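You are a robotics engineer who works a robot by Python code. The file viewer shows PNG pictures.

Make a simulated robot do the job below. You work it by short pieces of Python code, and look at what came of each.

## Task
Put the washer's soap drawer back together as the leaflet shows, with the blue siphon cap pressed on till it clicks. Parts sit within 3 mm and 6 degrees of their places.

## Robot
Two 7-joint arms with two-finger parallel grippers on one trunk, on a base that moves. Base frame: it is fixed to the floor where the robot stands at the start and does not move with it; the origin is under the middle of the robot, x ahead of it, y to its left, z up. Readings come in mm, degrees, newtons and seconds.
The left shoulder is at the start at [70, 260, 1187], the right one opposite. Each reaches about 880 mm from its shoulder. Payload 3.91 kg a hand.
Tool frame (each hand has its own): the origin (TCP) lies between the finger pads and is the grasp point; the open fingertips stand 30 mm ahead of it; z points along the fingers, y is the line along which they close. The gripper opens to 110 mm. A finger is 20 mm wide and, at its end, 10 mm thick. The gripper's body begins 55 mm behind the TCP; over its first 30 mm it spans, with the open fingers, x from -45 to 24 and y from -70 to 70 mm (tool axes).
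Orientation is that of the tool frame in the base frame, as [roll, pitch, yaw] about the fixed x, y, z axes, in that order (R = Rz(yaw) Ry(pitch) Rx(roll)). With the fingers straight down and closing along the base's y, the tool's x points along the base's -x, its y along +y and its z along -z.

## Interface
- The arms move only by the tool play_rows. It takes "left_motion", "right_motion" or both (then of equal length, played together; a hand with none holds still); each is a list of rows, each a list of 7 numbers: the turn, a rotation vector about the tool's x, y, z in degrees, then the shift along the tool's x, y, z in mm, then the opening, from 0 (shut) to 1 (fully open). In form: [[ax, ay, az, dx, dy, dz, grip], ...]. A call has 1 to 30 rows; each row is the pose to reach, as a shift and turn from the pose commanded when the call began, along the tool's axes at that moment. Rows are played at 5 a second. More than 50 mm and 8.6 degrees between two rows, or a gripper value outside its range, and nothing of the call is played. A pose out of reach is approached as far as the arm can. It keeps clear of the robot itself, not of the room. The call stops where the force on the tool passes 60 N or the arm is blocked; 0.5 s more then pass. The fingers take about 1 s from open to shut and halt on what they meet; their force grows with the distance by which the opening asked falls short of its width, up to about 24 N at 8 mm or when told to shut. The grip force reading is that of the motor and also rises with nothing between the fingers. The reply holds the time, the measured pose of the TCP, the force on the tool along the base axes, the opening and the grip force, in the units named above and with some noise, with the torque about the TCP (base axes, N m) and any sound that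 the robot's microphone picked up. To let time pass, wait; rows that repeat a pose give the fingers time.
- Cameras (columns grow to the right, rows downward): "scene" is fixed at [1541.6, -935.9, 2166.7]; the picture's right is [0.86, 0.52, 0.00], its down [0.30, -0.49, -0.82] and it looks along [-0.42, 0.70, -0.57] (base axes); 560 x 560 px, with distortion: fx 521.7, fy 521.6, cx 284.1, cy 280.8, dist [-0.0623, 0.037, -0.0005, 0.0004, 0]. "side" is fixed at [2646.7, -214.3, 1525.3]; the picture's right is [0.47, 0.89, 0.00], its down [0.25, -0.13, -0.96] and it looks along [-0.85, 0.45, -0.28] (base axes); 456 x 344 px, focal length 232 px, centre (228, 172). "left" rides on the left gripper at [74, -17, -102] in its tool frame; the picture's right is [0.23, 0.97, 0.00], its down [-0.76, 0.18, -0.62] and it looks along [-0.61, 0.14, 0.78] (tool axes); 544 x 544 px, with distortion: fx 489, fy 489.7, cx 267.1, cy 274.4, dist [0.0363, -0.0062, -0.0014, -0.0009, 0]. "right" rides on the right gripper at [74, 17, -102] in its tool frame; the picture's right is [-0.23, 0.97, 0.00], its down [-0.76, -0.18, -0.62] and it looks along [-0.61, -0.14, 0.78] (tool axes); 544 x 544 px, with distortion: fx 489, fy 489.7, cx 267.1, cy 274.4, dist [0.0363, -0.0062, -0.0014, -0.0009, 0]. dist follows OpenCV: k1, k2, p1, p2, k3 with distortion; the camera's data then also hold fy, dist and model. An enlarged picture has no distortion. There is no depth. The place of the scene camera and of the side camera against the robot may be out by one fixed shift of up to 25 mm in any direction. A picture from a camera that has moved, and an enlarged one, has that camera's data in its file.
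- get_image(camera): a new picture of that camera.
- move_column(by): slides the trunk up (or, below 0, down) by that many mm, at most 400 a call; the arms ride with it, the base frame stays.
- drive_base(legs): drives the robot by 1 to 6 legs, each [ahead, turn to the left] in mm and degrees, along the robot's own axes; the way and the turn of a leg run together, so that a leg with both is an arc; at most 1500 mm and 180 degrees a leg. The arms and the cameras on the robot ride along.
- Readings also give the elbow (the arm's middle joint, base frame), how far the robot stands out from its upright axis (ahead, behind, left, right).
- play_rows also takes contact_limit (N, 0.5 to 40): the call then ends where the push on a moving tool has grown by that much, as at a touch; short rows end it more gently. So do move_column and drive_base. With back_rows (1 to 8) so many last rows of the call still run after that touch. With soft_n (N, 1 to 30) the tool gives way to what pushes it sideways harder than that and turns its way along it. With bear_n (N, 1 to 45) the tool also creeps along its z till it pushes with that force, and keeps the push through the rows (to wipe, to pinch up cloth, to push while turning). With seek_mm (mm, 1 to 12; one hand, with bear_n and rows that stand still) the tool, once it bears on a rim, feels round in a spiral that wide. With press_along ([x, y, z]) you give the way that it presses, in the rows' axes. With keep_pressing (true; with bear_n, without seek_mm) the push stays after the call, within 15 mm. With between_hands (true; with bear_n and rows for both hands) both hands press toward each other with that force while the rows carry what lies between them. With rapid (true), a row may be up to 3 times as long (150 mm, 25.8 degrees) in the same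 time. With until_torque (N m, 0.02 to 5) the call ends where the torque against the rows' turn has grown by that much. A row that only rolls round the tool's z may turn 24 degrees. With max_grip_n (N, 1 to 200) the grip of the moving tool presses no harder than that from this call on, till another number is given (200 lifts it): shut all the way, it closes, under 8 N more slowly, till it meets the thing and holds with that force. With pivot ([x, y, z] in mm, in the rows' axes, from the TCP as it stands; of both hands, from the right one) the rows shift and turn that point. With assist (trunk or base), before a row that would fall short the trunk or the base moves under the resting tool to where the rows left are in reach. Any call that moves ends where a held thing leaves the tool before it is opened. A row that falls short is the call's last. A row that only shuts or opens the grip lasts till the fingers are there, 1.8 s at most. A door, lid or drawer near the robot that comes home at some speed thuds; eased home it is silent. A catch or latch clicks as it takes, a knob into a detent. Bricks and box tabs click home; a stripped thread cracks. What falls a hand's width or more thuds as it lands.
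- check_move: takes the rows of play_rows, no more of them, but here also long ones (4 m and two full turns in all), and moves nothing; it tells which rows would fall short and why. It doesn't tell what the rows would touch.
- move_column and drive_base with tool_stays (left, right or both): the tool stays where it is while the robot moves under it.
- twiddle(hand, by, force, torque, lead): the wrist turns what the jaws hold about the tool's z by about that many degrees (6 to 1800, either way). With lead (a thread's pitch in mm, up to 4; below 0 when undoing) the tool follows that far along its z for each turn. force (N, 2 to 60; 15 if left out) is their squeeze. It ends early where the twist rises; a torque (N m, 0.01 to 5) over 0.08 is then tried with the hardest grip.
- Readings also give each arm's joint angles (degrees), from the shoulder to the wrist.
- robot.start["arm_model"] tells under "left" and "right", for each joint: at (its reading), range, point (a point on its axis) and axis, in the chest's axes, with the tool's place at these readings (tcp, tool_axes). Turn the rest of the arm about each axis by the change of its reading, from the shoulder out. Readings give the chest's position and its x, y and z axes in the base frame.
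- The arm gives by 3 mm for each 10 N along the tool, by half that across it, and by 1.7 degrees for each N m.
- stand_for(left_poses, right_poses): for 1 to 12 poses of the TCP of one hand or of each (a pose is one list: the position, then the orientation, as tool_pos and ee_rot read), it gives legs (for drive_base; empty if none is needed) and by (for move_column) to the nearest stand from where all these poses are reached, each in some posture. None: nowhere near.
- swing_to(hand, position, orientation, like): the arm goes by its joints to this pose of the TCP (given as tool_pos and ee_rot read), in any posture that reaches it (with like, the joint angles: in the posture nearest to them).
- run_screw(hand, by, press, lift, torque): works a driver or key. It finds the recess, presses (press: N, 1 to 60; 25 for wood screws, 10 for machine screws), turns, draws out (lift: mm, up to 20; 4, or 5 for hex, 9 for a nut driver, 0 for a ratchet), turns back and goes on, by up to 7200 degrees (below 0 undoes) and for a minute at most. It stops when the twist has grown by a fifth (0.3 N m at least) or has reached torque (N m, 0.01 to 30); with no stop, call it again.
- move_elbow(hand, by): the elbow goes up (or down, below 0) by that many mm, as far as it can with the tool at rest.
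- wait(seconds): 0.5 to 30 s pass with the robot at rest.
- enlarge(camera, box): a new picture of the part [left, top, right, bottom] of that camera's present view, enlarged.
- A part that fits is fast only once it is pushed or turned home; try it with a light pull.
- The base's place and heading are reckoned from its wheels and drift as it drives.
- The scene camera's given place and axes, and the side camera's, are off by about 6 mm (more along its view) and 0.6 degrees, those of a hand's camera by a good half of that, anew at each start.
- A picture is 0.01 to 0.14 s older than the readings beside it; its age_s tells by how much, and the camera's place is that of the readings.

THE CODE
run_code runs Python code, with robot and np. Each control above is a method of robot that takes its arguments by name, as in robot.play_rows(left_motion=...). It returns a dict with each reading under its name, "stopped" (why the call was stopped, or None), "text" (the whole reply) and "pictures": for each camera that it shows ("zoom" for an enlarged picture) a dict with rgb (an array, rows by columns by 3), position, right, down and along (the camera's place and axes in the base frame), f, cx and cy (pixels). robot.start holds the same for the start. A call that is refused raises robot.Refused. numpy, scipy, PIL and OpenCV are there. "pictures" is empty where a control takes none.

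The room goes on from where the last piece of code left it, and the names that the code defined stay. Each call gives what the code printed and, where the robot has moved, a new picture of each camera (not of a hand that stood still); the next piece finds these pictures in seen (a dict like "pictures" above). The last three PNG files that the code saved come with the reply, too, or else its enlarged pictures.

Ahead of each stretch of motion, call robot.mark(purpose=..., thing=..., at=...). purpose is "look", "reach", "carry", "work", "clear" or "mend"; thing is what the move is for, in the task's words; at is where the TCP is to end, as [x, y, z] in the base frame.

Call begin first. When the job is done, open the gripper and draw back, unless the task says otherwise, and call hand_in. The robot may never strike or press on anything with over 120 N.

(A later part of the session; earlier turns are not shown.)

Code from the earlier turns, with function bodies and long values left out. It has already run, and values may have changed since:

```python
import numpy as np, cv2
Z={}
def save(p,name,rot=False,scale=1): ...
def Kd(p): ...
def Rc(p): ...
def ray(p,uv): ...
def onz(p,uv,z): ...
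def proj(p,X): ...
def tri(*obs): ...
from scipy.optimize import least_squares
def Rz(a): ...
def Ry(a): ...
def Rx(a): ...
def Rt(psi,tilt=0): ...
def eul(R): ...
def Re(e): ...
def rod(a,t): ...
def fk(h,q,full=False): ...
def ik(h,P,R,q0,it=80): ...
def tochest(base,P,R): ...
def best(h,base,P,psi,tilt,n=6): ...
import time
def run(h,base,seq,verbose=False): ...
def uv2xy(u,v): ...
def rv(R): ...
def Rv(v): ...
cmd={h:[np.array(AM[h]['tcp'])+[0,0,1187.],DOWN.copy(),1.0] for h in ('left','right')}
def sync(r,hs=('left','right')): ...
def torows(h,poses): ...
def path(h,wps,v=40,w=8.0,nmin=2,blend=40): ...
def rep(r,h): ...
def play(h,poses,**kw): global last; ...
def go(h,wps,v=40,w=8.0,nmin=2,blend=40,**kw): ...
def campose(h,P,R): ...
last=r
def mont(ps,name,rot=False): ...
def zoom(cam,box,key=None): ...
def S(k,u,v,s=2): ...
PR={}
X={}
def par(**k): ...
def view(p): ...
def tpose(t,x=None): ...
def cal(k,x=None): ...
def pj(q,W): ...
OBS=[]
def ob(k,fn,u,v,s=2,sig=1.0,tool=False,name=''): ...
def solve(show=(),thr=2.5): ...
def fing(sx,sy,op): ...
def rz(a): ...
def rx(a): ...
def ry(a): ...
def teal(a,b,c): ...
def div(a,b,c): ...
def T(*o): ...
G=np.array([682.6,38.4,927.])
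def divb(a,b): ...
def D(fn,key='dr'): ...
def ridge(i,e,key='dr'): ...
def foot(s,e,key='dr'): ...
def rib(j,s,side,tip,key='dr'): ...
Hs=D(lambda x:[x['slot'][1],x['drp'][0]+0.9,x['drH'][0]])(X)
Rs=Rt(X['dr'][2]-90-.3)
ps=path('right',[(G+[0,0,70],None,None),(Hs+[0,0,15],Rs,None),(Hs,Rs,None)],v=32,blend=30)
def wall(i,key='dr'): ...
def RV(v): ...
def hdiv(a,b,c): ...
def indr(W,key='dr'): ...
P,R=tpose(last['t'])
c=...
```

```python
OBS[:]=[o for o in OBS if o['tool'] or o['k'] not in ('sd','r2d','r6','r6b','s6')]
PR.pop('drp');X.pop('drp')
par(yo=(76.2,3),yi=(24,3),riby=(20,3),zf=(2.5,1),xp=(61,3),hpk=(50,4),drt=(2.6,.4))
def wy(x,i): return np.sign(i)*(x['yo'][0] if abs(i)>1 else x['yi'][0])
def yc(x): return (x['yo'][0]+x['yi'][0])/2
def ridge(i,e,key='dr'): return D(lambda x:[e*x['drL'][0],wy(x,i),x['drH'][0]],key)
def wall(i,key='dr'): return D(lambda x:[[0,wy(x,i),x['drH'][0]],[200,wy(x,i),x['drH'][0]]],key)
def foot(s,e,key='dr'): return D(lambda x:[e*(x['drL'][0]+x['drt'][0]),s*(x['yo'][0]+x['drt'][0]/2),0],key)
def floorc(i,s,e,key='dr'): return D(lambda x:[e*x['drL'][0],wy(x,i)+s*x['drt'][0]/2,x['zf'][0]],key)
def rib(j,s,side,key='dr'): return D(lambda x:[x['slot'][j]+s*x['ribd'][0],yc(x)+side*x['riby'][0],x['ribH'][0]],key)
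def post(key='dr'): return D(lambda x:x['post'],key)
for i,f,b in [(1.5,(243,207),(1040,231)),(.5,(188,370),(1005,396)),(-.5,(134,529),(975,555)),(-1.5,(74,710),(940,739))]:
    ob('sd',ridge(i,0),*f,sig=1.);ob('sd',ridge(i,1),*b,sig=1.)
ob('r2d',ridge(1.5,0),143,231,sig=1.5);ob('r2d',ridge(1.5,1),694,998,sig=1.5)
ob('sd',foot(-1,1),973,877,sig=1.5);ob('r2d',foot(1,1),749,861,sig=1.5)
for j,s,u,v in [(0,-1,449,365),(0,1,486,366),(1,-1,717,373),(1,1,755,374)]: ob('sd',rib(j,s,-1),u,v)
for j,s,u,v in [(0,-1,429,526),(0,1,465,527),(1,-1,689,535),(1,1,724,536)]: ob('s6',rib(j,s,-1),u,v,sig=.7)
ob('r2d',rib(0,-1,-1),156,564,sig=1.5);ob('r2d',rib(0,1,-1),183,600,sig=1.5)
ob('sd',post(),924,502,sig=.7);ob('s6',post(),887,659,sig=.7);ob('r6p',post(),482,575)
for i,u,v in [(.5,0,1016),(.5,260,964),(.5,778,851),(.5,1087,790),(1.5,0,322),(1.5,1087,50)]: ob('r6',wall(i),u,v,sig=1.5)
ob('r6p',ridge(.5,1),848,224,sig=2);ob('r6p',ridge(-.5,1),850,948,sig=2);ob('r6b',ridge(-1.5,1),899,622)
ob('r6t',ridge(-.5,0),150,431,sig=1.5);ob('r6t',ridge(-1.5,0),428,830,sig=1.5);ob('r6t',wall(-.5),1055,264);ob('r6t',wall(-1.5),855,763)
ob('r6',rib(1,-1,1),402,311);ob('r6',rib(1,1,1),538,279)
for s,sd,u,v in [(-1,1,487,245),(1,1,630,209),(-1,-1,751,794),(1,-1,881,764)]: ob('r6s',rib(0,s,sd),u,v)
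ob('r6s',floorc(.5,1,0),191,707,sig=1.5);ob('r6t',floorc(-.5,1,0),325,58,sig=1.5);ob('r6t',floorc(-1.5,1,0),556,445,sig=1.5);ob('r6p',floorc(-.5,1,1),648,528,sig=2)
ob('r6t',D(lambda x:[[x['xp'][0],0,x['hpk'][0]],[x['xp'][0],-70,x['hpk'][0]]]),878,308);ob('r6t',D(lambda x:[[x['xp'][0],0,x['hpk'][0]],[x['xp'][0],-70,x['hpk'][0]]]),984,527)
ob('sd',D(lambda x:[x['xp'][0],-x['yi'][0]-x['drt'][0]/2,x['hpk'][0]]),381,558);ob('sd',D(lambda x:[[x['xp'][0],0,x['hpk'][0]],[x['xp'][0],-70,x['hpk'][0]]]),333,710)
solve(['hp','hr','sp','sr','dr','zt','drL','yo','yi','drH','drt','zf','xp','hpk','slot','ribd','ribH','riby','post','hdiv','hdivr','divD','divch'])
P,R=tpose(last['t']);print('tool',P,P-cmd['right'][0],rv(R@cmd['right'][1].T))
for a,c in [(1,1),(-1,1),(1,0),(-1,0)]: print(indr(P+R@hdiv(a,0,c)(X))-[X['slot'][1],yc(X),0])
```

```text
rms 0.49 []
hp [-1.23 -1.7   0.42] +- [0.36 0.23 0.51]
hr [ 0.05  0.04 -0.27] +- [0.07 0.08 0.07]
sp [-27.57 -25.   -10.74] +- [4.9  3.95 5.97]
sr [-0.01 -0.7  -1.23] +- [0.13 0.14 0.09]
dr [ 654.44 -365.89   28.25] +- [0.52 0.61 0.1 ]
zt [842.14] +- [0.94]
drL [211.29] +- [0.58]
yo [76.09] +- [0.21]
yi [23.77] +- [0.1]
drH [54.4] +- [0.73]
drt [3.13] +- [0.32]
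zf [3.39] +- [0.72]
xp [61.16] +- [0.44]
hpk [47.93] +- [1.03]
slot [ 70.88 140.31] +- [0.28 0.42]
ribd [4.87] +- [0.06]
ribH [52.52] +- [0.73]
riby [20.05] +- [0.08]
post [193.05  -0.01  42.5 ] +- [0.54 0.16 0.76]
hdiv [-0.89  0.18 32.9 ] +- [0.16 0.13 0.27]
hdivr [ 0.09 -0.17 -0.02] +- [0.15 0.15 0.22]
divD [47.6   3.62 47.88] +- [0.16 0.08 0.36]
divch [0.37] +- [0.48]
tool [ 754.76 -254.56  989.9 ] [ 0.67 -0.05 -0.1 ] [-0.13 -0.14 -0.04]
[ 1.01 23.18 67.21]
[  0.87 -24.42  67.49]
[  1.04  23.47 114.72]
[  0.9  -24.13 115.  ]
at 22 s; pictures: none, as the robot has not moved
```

```python
Rd=rz(X['dr'][2]);P_=cmd['right'][0]+Rd@[-0.95,0.5,0]
robot.mark(purpose='carry',thing='orange divider',at=(P_-[0,0,64]).tolist())
dz=[4,8,12,16,20,25,30,35,40,45,50,55,59,61.5,63,64,65,66]
ps=[(P_-[0,0,d],cmd['right'][1],0.) for d in dz]
r=play('right',ps,contact_limit=4)
save(zoom('right',[170,10,370,210],'r7'),'a.png',scale=2)
save(zoom('scene',[112,390,212,490],'s7'),'b.png',scale=2)
```

```text
right t 26.3 stop: stopped in row 18 (right hand): the force on the tool changed by as much as was asked; the commanded pose now lies on the row's line, as far along as the tool got pos [ 753.2 -254.9  928. ] err [0. 0. 0.] roterr [0. 0. 0.] F [0.8, 0.7, -0.7] T [-0.01, -0.02, -0.03] open 5.0 23.8 q [98.7, 43.6, -127.6, 90.1, -58.4, 5.9, -140.1]
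   > right joints allow a turn about the tool's z of: [320.0, -30.0]
   > stopped in row 18 (right hand): the force on the tool changed by as much as was asked; the commanded pose now lies on the row's line, as far along as the tool got
at 26 s; pictures: scene, right, side, a.png, b.png
```

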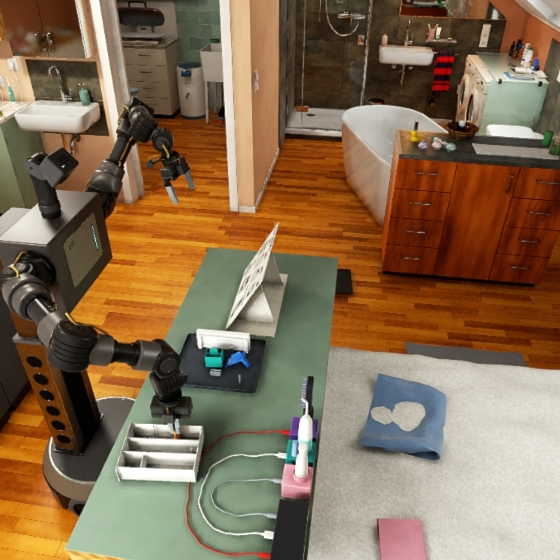

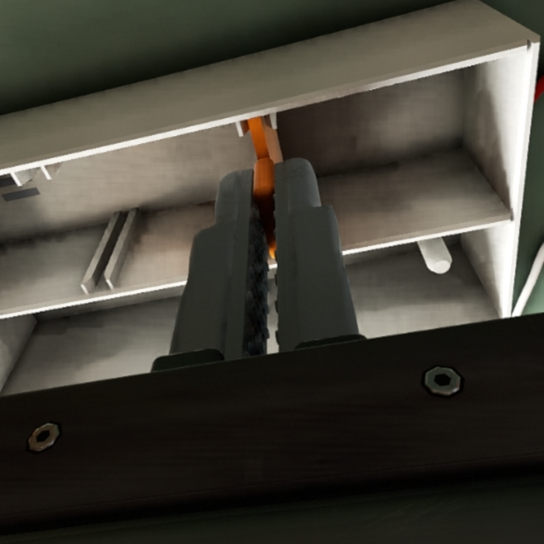

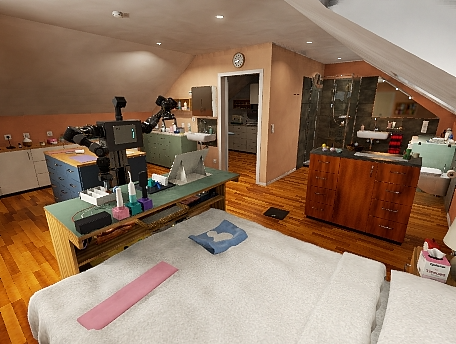

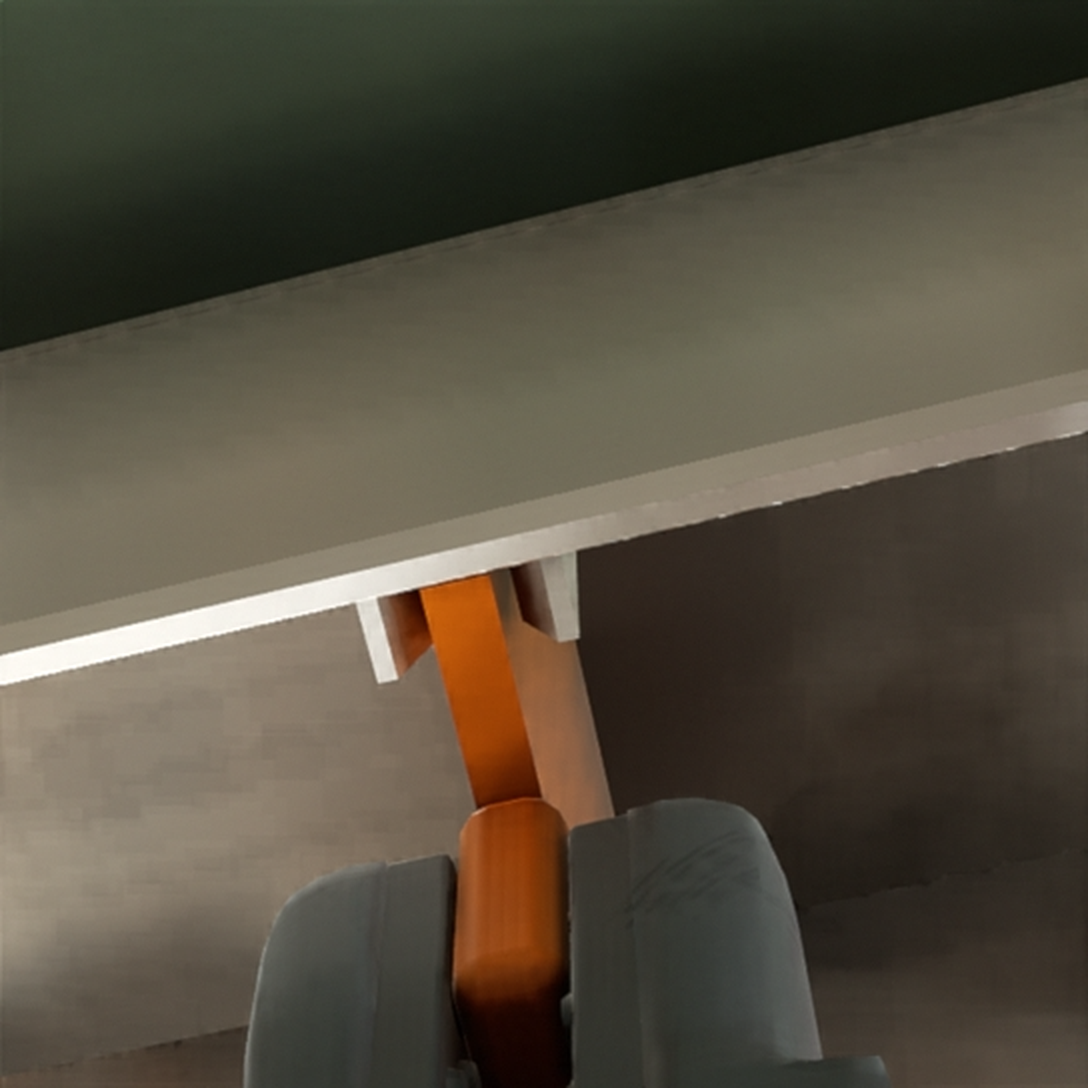

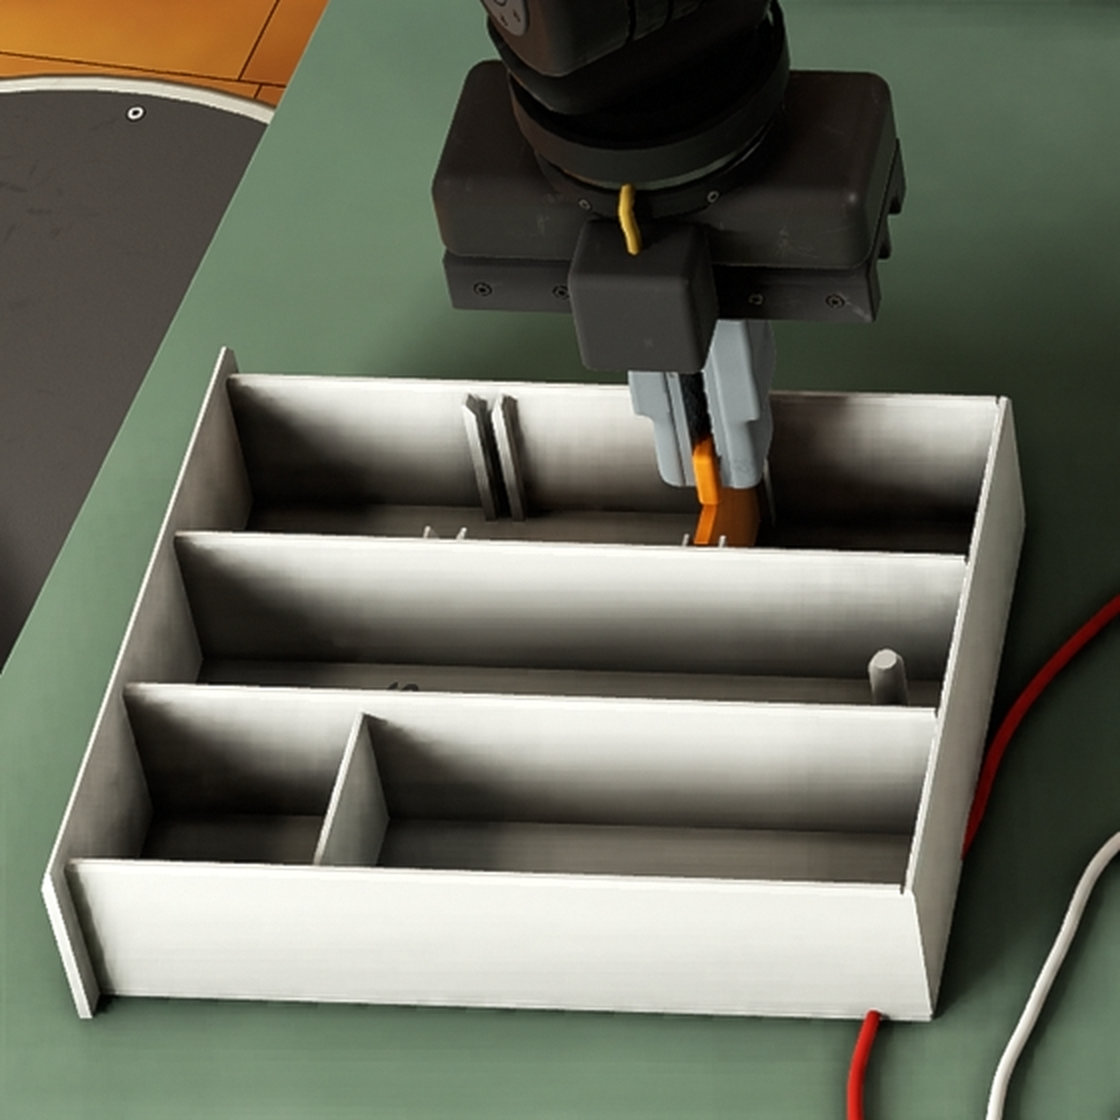

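```python
par(dr1=(X['dr'],[1,1,.3]))
ob('r7',rib(1,-1,1,'dr1'),388,682);ob('r7',rib(1,1,1,'dr1'),570,640)
for j,s,u,v in [(0,-1,427,526),(0,1,463,527),(1,-1,687,535),(1,1,723,536)]: ob('s7',rib(j,s,-1,'dr1'),u,v,sig=.7)
ob('s7',post('dr1'),885,659,sig=.7)
for a,b,c,u,v in [(-1,-1,0,695,541),(-1,1,0,709,542)]: ob('s7',hdiv(a,b,c),u,v,tool=True,sig=1.5)
solve(['dr','dr1'])
P,R=tpose(last['t']);print(P,indr(P+R@hdiv(0,0,1)(X),'dr1'),X['zf'])
from scipy import ndimage as ndi
def contour(k,kind='blue',excl=(),step=4):
    im=cv2.GaussianBlur(Z[k]['rgb'].astype(np.float32),(0,0),.7);R_,G_,B_=im.transpose(2,0,1)
    if kind=='blue': ch=B_-(R_+G_)/2;m=((B_-R_)/(B_+R_+20)>.25)&(B_>G_*1.2)
    else: ch=G_-R_;m=((G_-R_)/(G_+R_+20)>.28)&(B_<G_*1.1)&(B_>G_*.6)
    m=ndi.binary_fill_holes(ndi.binary_opening(m,iterations=2));lab,n=ndi.label(m);m=lab==(1+np.argmax(ndi.sum(m,lab,range(1,n+1))))
    c=max(cv2.findContours(m.astype(np.uint8),cv2.RETR_EXTERNAL,cv2.CHAIN_APPROX_NONE)[0],key=len)[:,0].astype(float)
    cs=ndi.gaussian_filter1d(c,3,axis=0,mode='wrap');t=np.roll(cs,-1,0)-np.roll(cs,1,0);t/=np.linalg.norm(t,axis=1)[:,None]+1e-9;nn=np.c_[t[:,1],-t[:,0]]
    out=[];ss=np.arange(-3,3.01,.25)
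    for p,n_ in zip(c[::step],nn[::step]):
        if p.min()<4 or p.max()>m.shape[0]-5: continue
        if any(a<=p[0]*2<=c_ and b<=p[1]*2<=d for a,b,c_,d in excl): continue
        q=p+ss[:,None]*n_;g=np.abs(np.gradient(ndi.map_coordinates(ch,q[:,::-1].T,order=1)));w=np.clip(g-.5*g.max(),0,None)
        out.append(p+n_*(w@ss)/w.sum())
    return np.array(out)
def sdpoly(pts,V):
    H=V[cv2.convexHull(V.astype(np.float32),returnPoints=False)[:,0]];A=H;E=np.roll(H,-1,0)-H
    d=pts[:,None]-A[None];t=np.clip((d*E).sum(2)/((E*E).sum(1)+1e-12),0,1);ds=np.linalg.norm(d-t[...,None]*E,axis=2).min(1)
    cr=E[None,:,0]*d[...,1]-E[None,:,1]*d[...,0];ins=(cr>0).all(1)|(cr<0).all(1);return np.where(ins,-ds,ds)
def rbox(c,s,r): return np.array([[a,b,d] for a in(-1,1) for b in(-1,1) for d in(-1,1)])*(np.array(s)/2-r)+c,r
def cyl(z0,z1,rad,r): a=np.linspace(0,2*np.pi,32,endpoint=False);return np.array([[(rad-r)*np.cos(t),(rad-r)*np.sin(t),z] for z in(z0+r,z1-r) for t in a]),r
# cap frame: origin on the tube's axis in the plate's top face, x to the back
def capprims(d):
    xb,xf,W,t,f0,f1,fh,fw,tl,tr,r1,r2=d
    return [rbox([(xb+xf)/2,0,-t/2],[xb-xf,W,t],r1),rbox([(f0+f1)/2,0,fh/2-.5],[f1-f0,fw,fh+1],r2),cyl(-tl,-1,tr,.3)]
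def silres(q,pts,prims,P,R):
    o=[]
    for V,r in prims:
        W=P+V@R.T;z=((W-q['position'])@q['along']).mean();o.append(sdpoly(pts,pj(q,W))-r*q['f']/z)
    return np.min(o,0)
def drawfit(k,pts,prims,P,R):
    q=cal(k);im=cv2.resize(Z[k]['rgb'].astype(np.uint8),None,fx=1.5,fy=1.5)
    for V,r in prims:
        uv=(pj(q,P+V@R.T)+.5)*1.5-.5;cv2.polylines(im,[(cv2.convexHull(uv.astype(np.float32))*16).astype(np.int32)],True,(255,255,0),1,cv2.LINE_AA,4)
    for p in pts: cv2.circle(im,tuple(np.round((p+.5)*1.5-.5).astype(int).tolist()),1,(255,0,0),-1)
    return dict(rgb=im)
CT=dict(st=contour('st'),r2=contour('r2',excl=[(500,500,800,640)]),r4b=contour('r4b'),r3b=contour('r3b'))
d0=np.array([17,-66,42,3,-27,13,20,6,46,8,1,1.5]);sd0=np.array([3,5,3,.5,5,5,3,.5,5,2,.3,.3])
def cappose(z): return z[:3],rz(z[3])@ry(-z[4])@rx(z[5])
def f(z):
    P,R=cappose(z);return np.r_[np.concatenate([silres(cal(k),p,capprims(z[6:]),P,R) for k,p in CT.items()])/1.5,(z[6:]-d0)/sd0]
z0=np.r_[735,120,885,21,35,0,d0]
s=least_squares(f,z0,loss='soft_l1');s=least_squares(f,s.x,loss='cauchy');zc=s.x;print(zc,np.median(np.abs(s.fun))*1.5)
mont([drawfit(k,CT[k],capprims(zc[6:]),*cappose(zc)) for k in('st','r2')],'a.png')
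mont([drawfit(k,CT[k],capprims(zc[6:]),*cappose(zc)) for k in('r4b',)],'b.png')
```

```text
rms 0.49 []
dr [ 654.71 -366.08   28.27] +- [0.42 0.49 0.09]
dr1 [ 654.14 -366.23   28.19] +- [0.49 0.54 0.17]
[ 752.94 -254.61  928.01] [140.19  50.43   5.44] [3.39]
[734.05 120.21 885.8   20.41  35.13  -0.05  17.46 -67.17  42.62   1.63
 -29.68  11.58  20.77   5.97  44.79   8.52  -0.83   1.51] 0.2226181785979704
at 26 s; pictures: a.png, b.png
```

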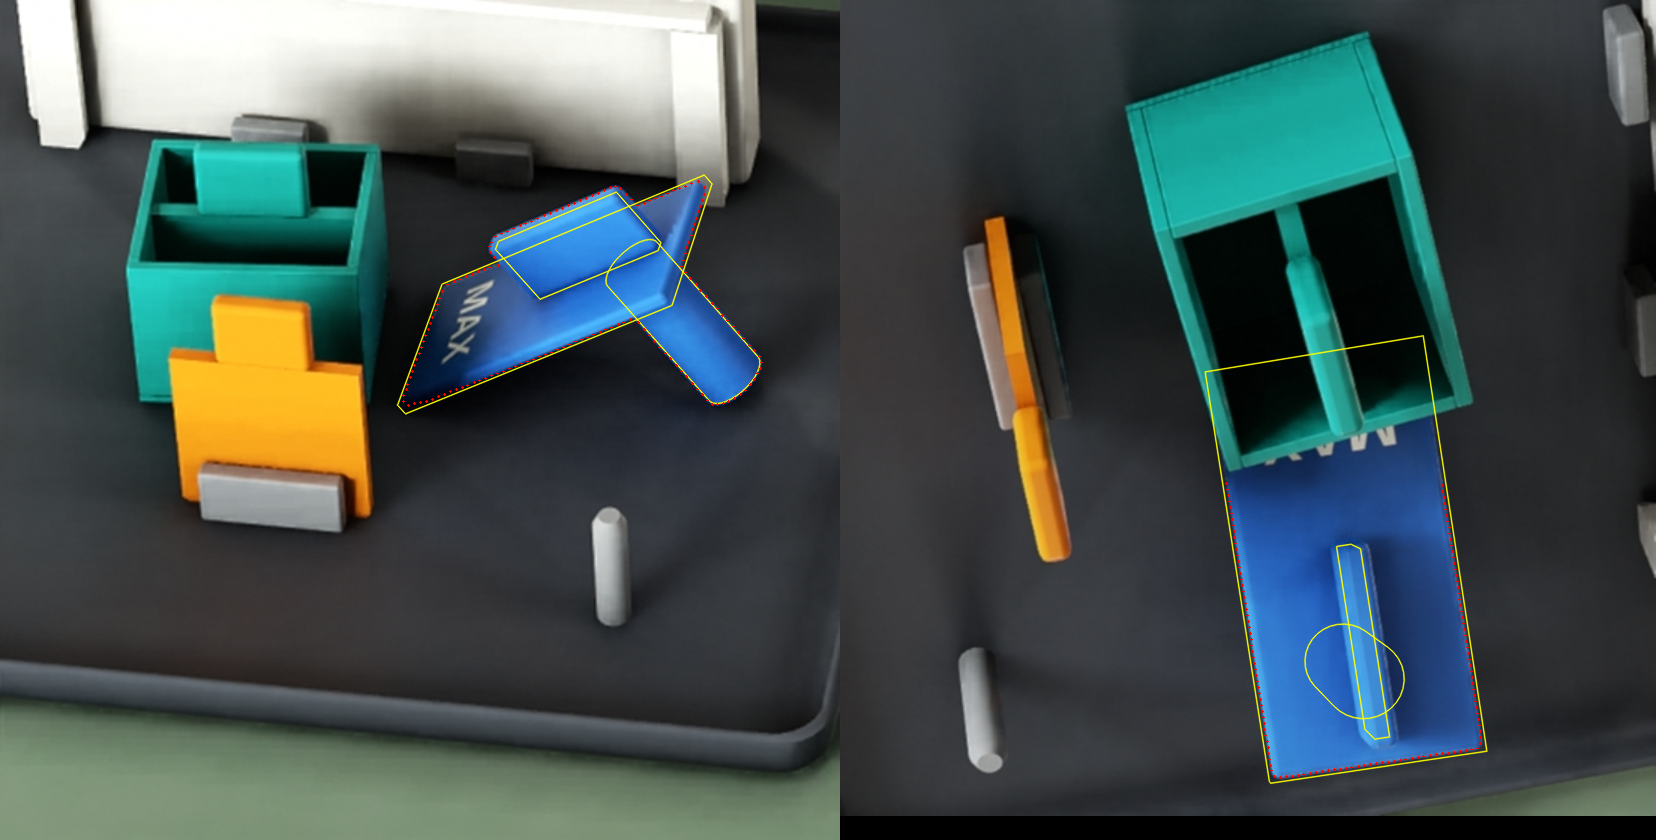

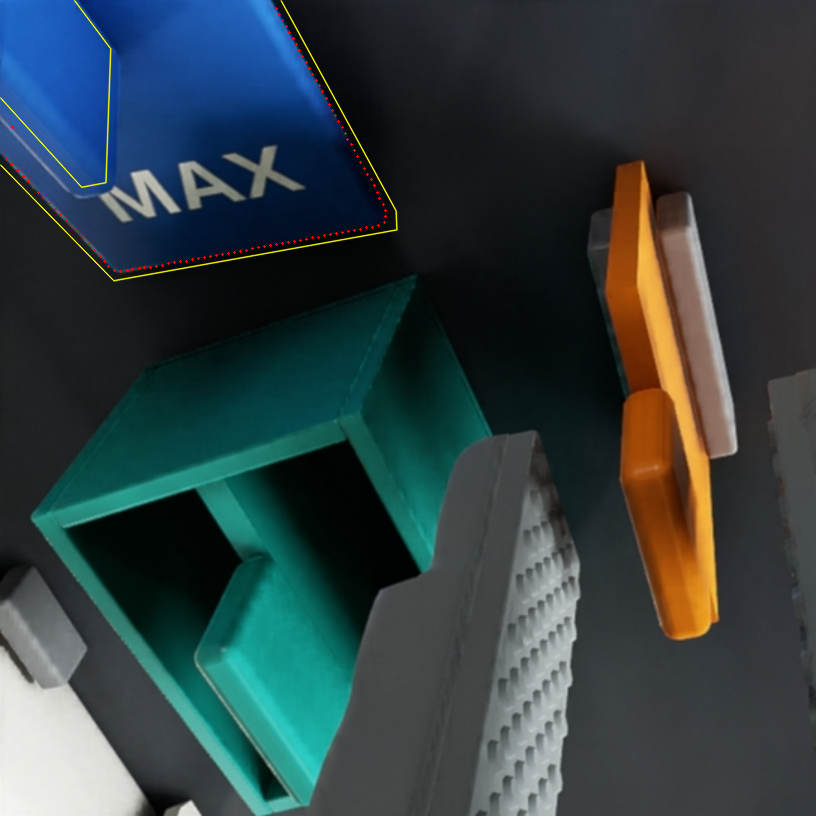

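```python
sd0=np.array([3,5,3,.05,5,5,3,.5,5,2,.01,.3]);d0[10]=.8
s=least_squares(f,np.r_[zc[:6],d0],loss='soft_l1');s=least_squares(f,s.x,loss='cauchy');zc=s.x;print(zc,np.median(np.abs(s.fun))*1.5)
cmd['right']=[np.r_[P_[:2],928.],Rs,0.]
Pc_,Rc0=cappose(zc);Rg=Rc0@Rt(-180);G=Pc_+Rc0@[-1,0,34.5];Ha=Pc_+Rc0@[-1,0,90]
Q=np.r_[P_[:2],926.4]
ps0=[(Q,Rs,0.),(Q,Rs,0.2)]
sv=cmd['right'];cmd['right']=[Q,Rs,.2]
ps=path('right',[(Q+[0,0,60],None,None),(Ha+[-3,-25,12],Rg,.24),(Pc_+Rc0@[-1,0,70],Rg,None),(G,Rg,None)],v=30,blend=20);cmd['right']=sv;print(len(ps),G)
for p,R,g in ps[-8:]: print(Rc0.T@(p-Pc_),(p+R@[0,0,30]).round(),rv(R.T@Rg).round())
c=robot.check_move(right_motion=torows('right',ps))['text'];print(c)
if c.startswith('every'):
    robot.mark(purpose='clear',thing='orange divider',at=Q.tolist())
    r=play('right',ps0)
    robot.mark(purpose='reach',thing='blue siphon cap',at=G.tolist())
    r=play('right',ps)
    save(zoom('right',[90,0,440,350],'r8'),'a.png',scale=2)
    save(zoom('scene',[196,330,262,396],'s8'),'b.png',scale=2)
    save(zoom('scene',[112,406,208,502],'sd8'),'c.png',scale=2)
```

```text
[733.61 120.11 886.18  20.29  35.42  -0.1   17.74 -67.44  42.81   2.99
 -29.6   11.84  20.19   5.94  45.35   8.52   0.8    1.52] 0.2863991883761945
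20 [714.07 112.95 913.72]
[ -10.8  -106.42  116.25] [711.   2. 948.] [-8.  7. 24.]
[ -8.56 -81.05 113.27] [707.  26. 948.] [-5.  5. 16.]
[ -6.33 -55.68 110.3 ] [703.  51. 947.] [-3.  3.  9.]
[ -4.13 -30.83 106.21] [699.  75. 946.] [-1.  1.  2.]
[ -2.28 -11.94  89.37] [704.  96. 933.] [0. 0. 0.]
[-1.13 -1.23 63.34] [715. 112. 913.] [0. 0. 0.]
[-1.   -0.   44.24] [725. 117. 897.] [0. 0. 0.]
[-1.  -0.  34.5] [730. 119. 889.] [0. 0. 0.]
every row is in reach
right t 26.9 stop: None pos [ 754.7 -255.   925.5] err [ 1.69 -0.48 -0.9 ] roterr [ 0.14 -0.04 -0.  ] F [0.3, -0.9, 0.0] T [-0.01, -0.03, -0.03] open 21.9 0.2 q [98.3, 43.7, -127.6, 89.8, -58.1, 6.1, -140.5]
   > right joints allow a turn about the tool's z of: [320.0, -30.0]
right t 31.4 stop: None pos [712.7 114.2 913.3] err [-1.37  1.25 -0.42] roterr [-0.09 -0.22 -0.21] F [-0.5, 0.7, -1.1] T [0.0, -0.01, 0.01] open 25.0 0.0 q [83.2, 3.2, -110.7, 78.4, -59.1, -37.2, -15.8]
   > right joints allow a turn about the tool's z of: [360.0, -180.0]
at 31 s; pictures: scene, right, side, a.png, b.png, c.png
```

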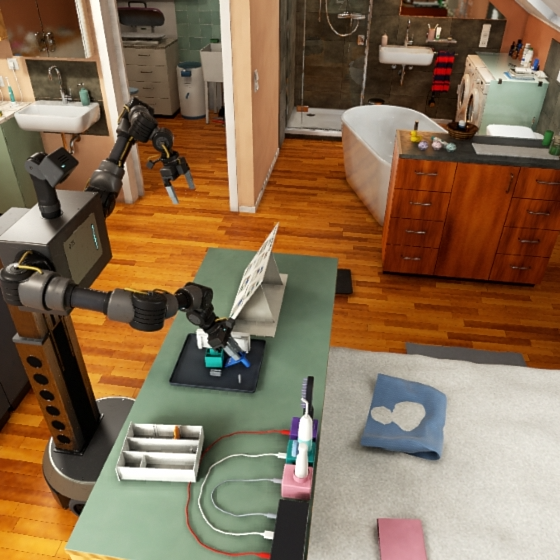

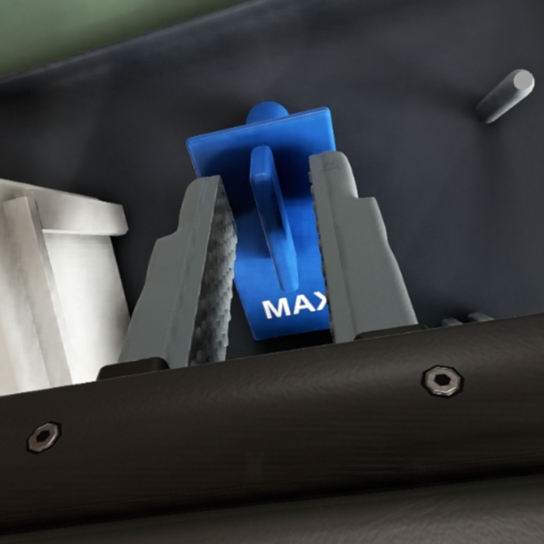

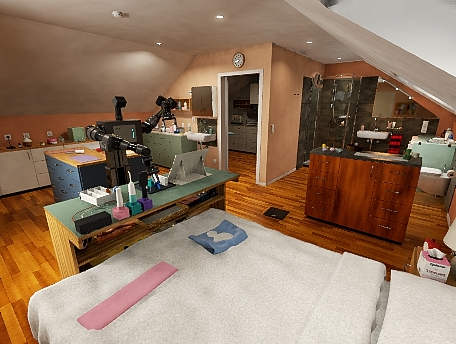

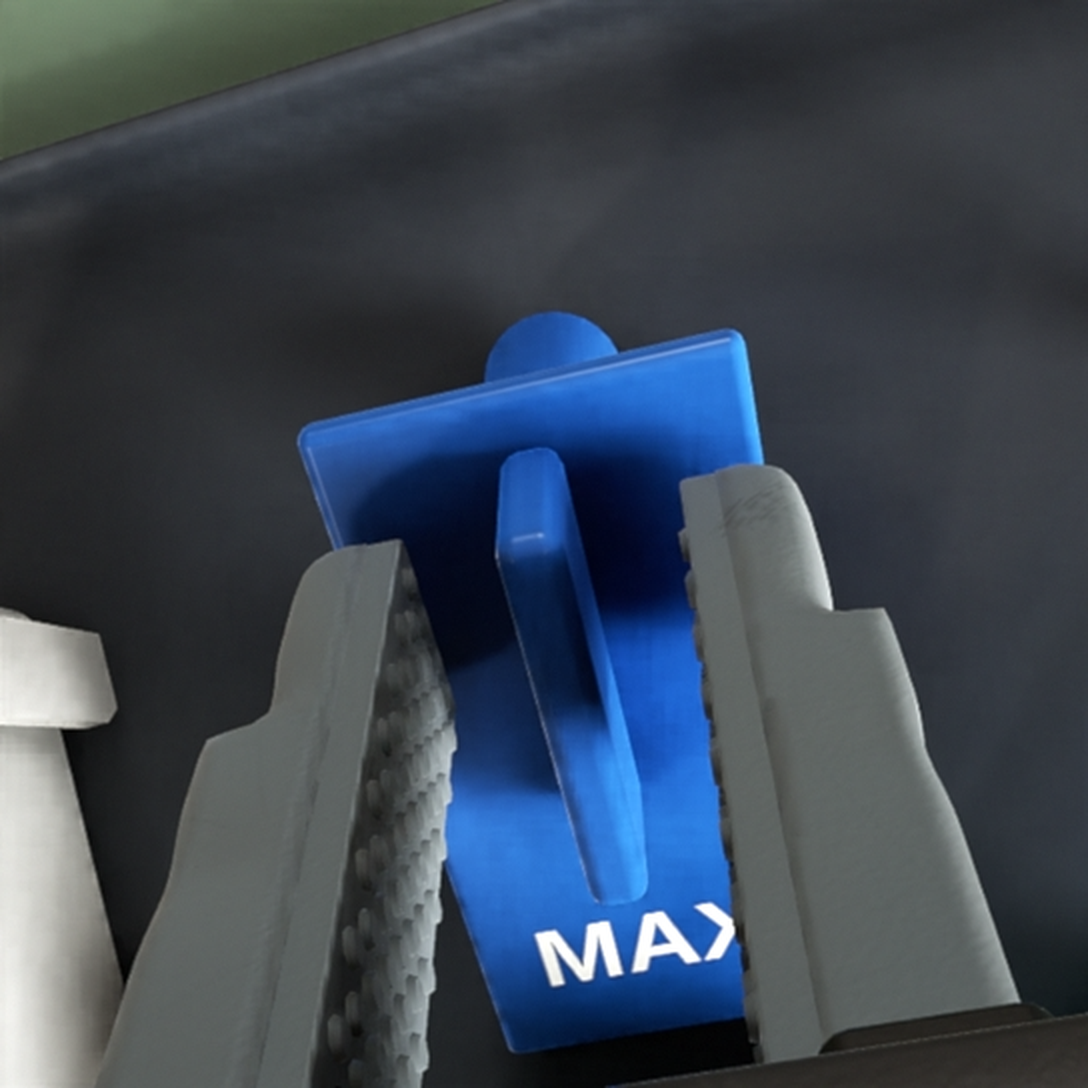

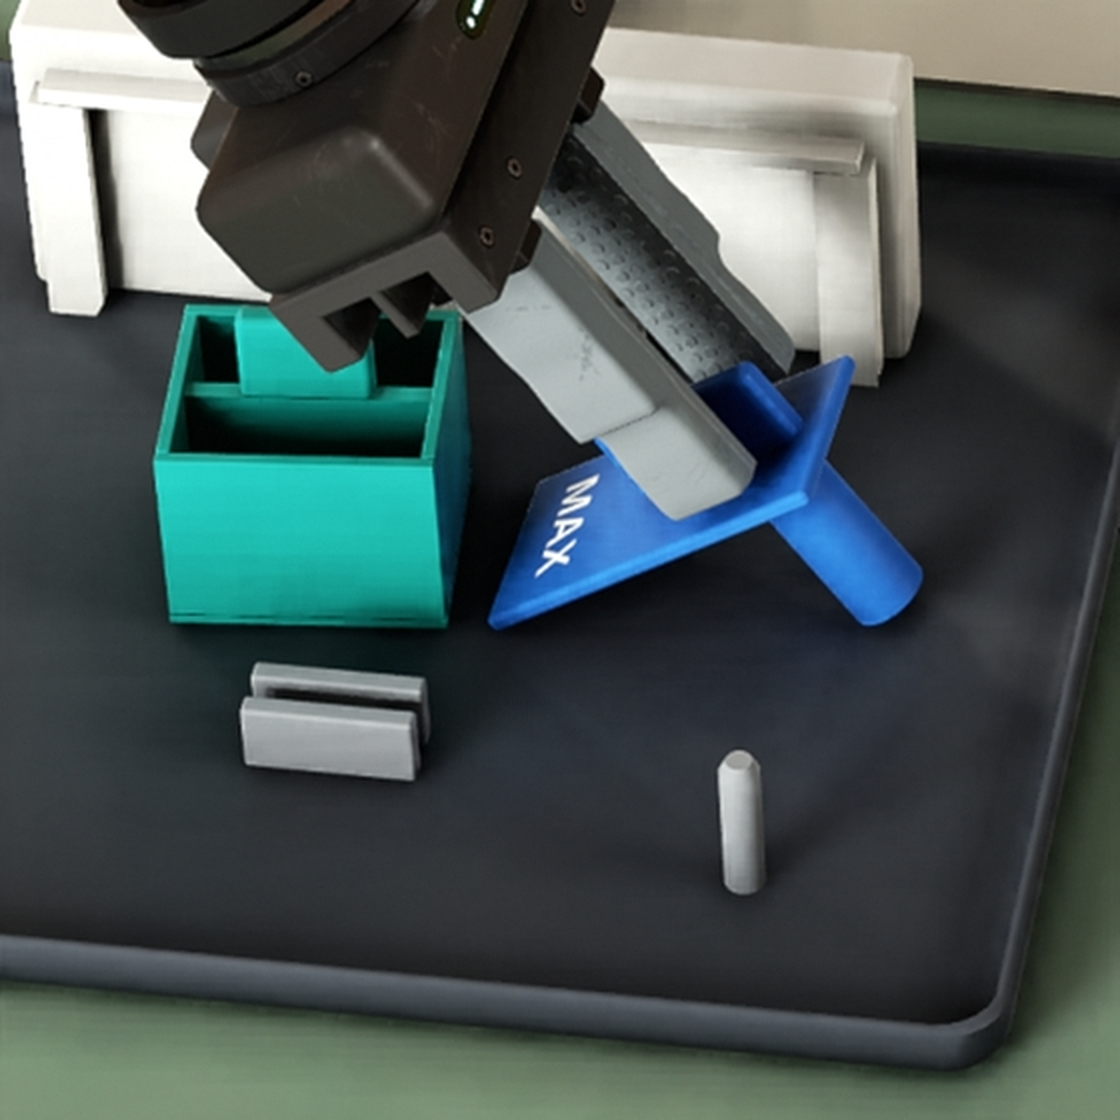

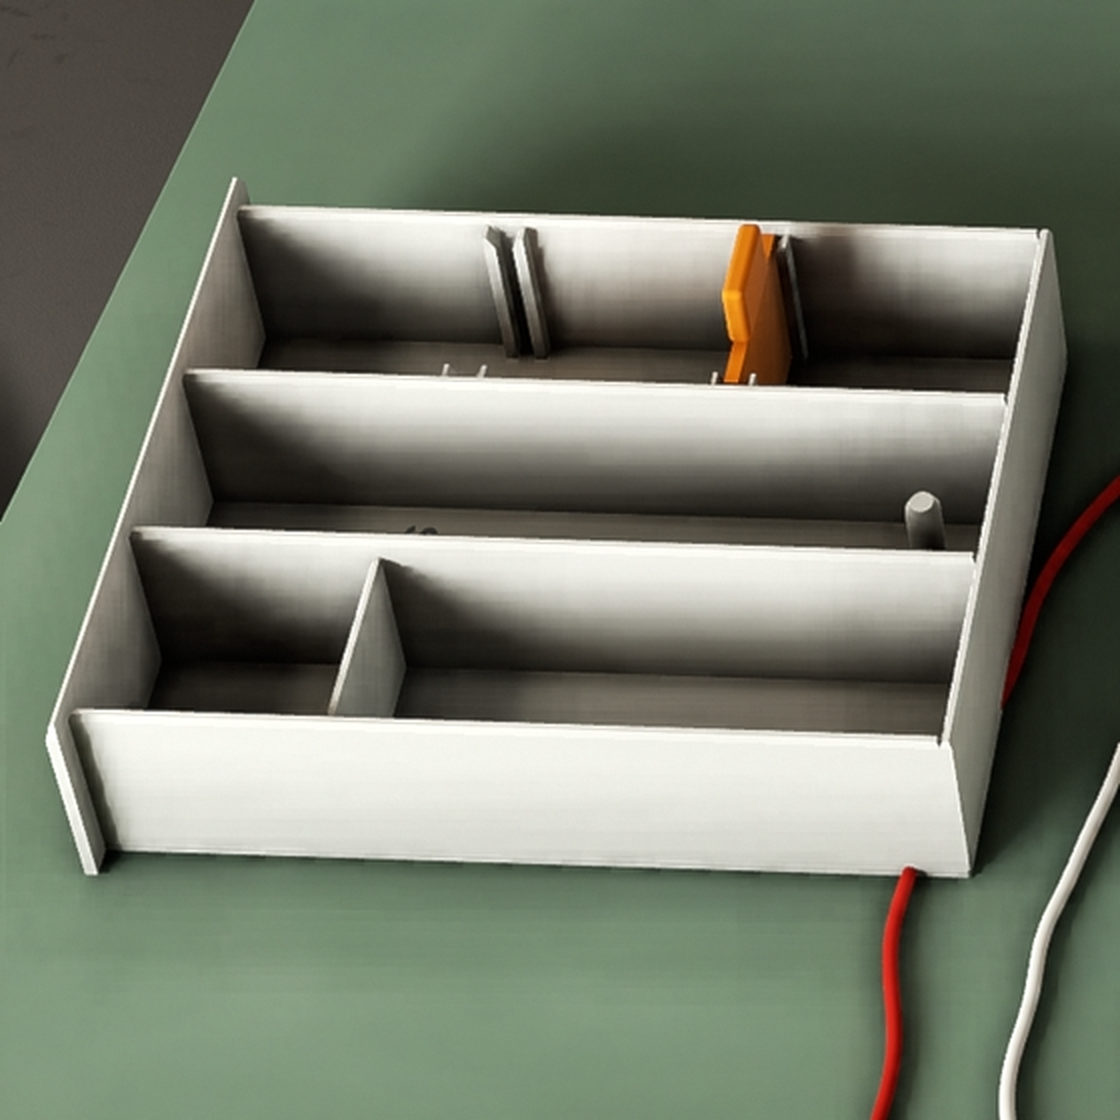

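```python
SIL=[]
def solve(show=(),thr=2.5,free=None):
    names=[n for n in PR if free is None or n in free];sz=[len(PR[n][0]) for n in names];ix=np.r_[0,np.cumsum(sz)]
    m=np.concatenate([PR[n][0] for n in names]);sg=np.concatenate([PR[n][1] for n in names])
    un=lambda z:{n:z[ix[i]:ix[i+1]] for i,n in enumerate(names)}
    ks={o['k'] for o in OBS+SIL}
    def f(z):
        x={**X,**un(z)};C={k:cal(k,x) for k in ks};res=[]
        for o in OBS:
            W=np.array(o['fn'](x),float)
            if o['tool']:
                P,R=tpose(Z[o['k']]['r']['t'],x);W=P+W@R.T
            uv=pj(C[o['k']],W)
            if len(uv)==2:
                d=uv[1]-uv[0];d/=np.linalg.norm(d);e=uv[0]-o['uv'];res.append(np.array([e[0]*d[1]-e[1]*d[0],0])/o['sig'])
            else: res.append((uv[0]-o['uv'])/o['sig'])
        for o in SIL: res.append(silres(C[o['k']],o['pts'],o['prims'](x),*o['pose'](x))/o['sig'])
        return np.r_[np.concatenate(res),(z-m)/sg]
    s=least_squares(f,np.concatenate([X[n] for n in names]),x_scale='jac',loss='soft_l1',f_scale=1.5,max_nfev=12,ftol=1e-4)
    X.update({n:v.copy() for n,v in un(s.x).items()});sd=un(np.sqrt(np.diag(np.linalg.inv(s.jac.T@s.jac))))
    e=s.fun[:2*len(OBS)].reshape(-1,2);print('rms',np.sqrt((e**2).mean()).round(2),[(o['name'],r.round(1).tolist()) for o,r in zip(OBS,e) if np.abs(r).max()>thr])
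    print('sil',[(o['k'],float(np.median(np.abs(silres(cal(o['k']),o['pts'],o['prims'](X),*o['pose'](X)))).round(2))) for o in SIL])
    for n in show: print(n,X[n],'+-',sd.get(n))
def addsil(k,prims,pose,kind='blue',excl=(),gate=4,sig=1.5,step=8):
    if Z[k]['cam']!='scene': view(Z[k])
    p=contour(k,kind,excl,step);e=silres(cal(k),p,prims(X),*pose(X));p=p[np.abs(e)<gate];SIL.append(dict(k=k,pts=p,prims=prims,pose=pose,sig=sig));print(k,len(p),'of',len(e))
def showsil(ks,name): mont([drawfit(o['k'],o['pts'],o['prims'](X),*o['pose'](X)) for o in SIL if o['k'] in ks],name)
par(cap=(zc[:6],[5,5,5,5,5,.3]),capD=(d0,sd0));X['capD']=zc[6:].copy()
cpr=lambda x:capprims(x['capD']);cps=lambda x:cappose(x['cap'])
addsil('st',cpr,cps,gate=2);addsil('r2',cpr,cps,excl=[(500,500,800,640)],gate=2);addsil('r4b',cpr,cps,gate=2)
addsil('r8',cpr,cps,excl=[(320,530,470,890),(660,455,800,1030)],gate=9)
addsil('s8',cpr,cps,excl=[(585,375,760,525)],gate=2)
par(peg=([775,55,878],10))
for k,u,v in [('r8',0,0)][:0]: pass
Z['r8f']=dict(zoom('right',[434,40,544,150]))
for a,b,c,u,v in [(-1,-1,1,153,459),(1,-1,1,434,463),(-1,-1,0,169,623),(1,-1,0,447,628),(-1,1,1,186,304)]: ob('s8',teal(a,b,c),u,v)
t0=time.time();solve(['hp','hr','cap','capD','ztray']);print(time.time()-t0)
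P,R=tpose(last['t']);Pc_,Rc0=cps(X);print('tool in cap',Rc0.T@(P-Pc_),rv(R.T@Rc0@Rt(-180)),'tool-cmd',P-cmd['right'][0])
showsil(['r8','s8'],'a.png')
```

```text
st 79 of 80
r2 64 of 64
r4b 50 of 51
r8 63 of 63
s8 62 of 65
rms 0.53 []
sil [('st', 0.25), ('r2', 0.22), ('r4b', 0.24), ('r8', 0.19), ('s8', 0.29)]
hp [-1.28 -1.75  0.39] +- [0.35 0.22 0.47]
hr [ 0.04  0.04 -0.29] +- [0.07 0.08 0.07]
cap [733.95 120.71 885.95  20.36  35.25  -0.  ] +- [0.35 0.36 0.56 0.15 0.21 0.18]
capD [ 17.8  -67.68  42.91   3.   -29.61  11.73  20.23   5.98  45.49   8.54
   0.8    1.52] +- [0.25 0.29 0.12 0.05 0.61 0.58 0.29 0.47 0.29 0.1  0.01 0.3 ]
ztray [846.18] +- [0.61]
6.243791341781616
tool in cap [-2.35  0.16 35.07] [ 0.28 -0.25 -0.11] tool-cmd [-0.95  0.2  -0.48]
at 31 s; pictures: a.png
```

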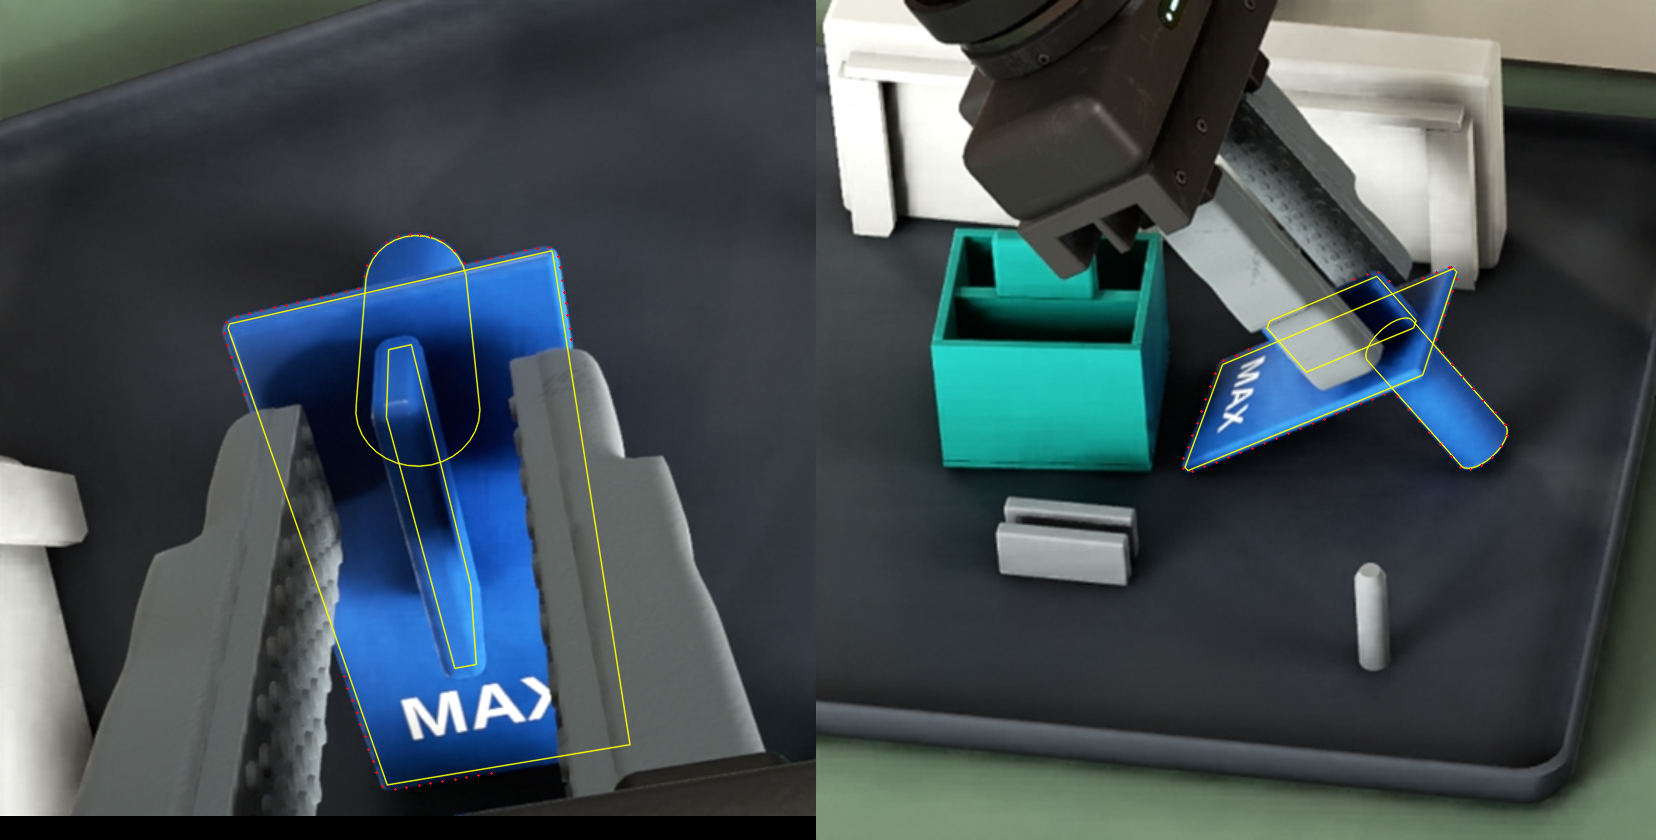

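```python
G2=cmd['right'][0]+Rc0@[1.3,-0.1,-3.5]
robot.mark(purpose='reach',thing='blue siphon cap',at=G2.tolist())
r=play('right',[(G2,Rg,.17),(G2,Rg,0.)])
zoom('right',[90,0,440,350],'r9')
if 3<r['right_opening']<8 and not r['stopped']:
    Rs=Rt(X['dr1'][2]-180);Hs=D(lambda x:x['post']+[-1,0,0],'dr1')(X);Hs[2]=976
    ps=path('right',[(G2+[5,0,70],None,None),(Hs+[0,0,32],Rs,None),(Hs,Rs,None)],v=32,blend=25);print(len(ps))
    c=robot.check_move(right_motion=torows('right',ps))['text'];print(c)
    if c.startswith('every'):
        robot.mark(purpose='carry',thing='blue siphon cap',at=Hs.tolist())
        r=play('right',ps)
        save(zoom('right',[90,0,440,350],'r10'),'a.png',scale=2)
        save(zoom('scene',[112,400,212,500],'s10'),'b.png',scale=2)
        save(zoom('right',[0,0,544,544],'r10b'),'c.png',scale=2)
```

```text
right t 32.1 stop: None pos [716.9 113.4 911.6] err [-0.09 -0.53 -0.01] roterr [-0.09 -0.22 -0.11] F [-0.3, -0.2, 1.7] T [0.03, -0.04, -0.01] open 4.7 24.1 q [83.0, 3.3, -110.9, 77.7, -58.2, -37.0, -16.8]
   > right joints allow a turn about the tool's z of: [360.0, -180.0]
18
every row is in reach
right t 36.2 stop: None pos [ 825.3 -274.7  973.8] err [ 1.74  0.84 -2.2 ] roterr [-0.09 -0.05 -0.09] F [-0.1, -0.1, -0.4] T [0.0, 0.0, 0.03] open 4.7 23.6 q [98.0, 41.1, -119.8, 69.4, -68.9, 14.0, -67.0]
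   > right joints allow a turn about the tool's z of: [240.0, -110.0]
at 36 s; pictures: scene, right, side, a.png, b.png, c.png
```

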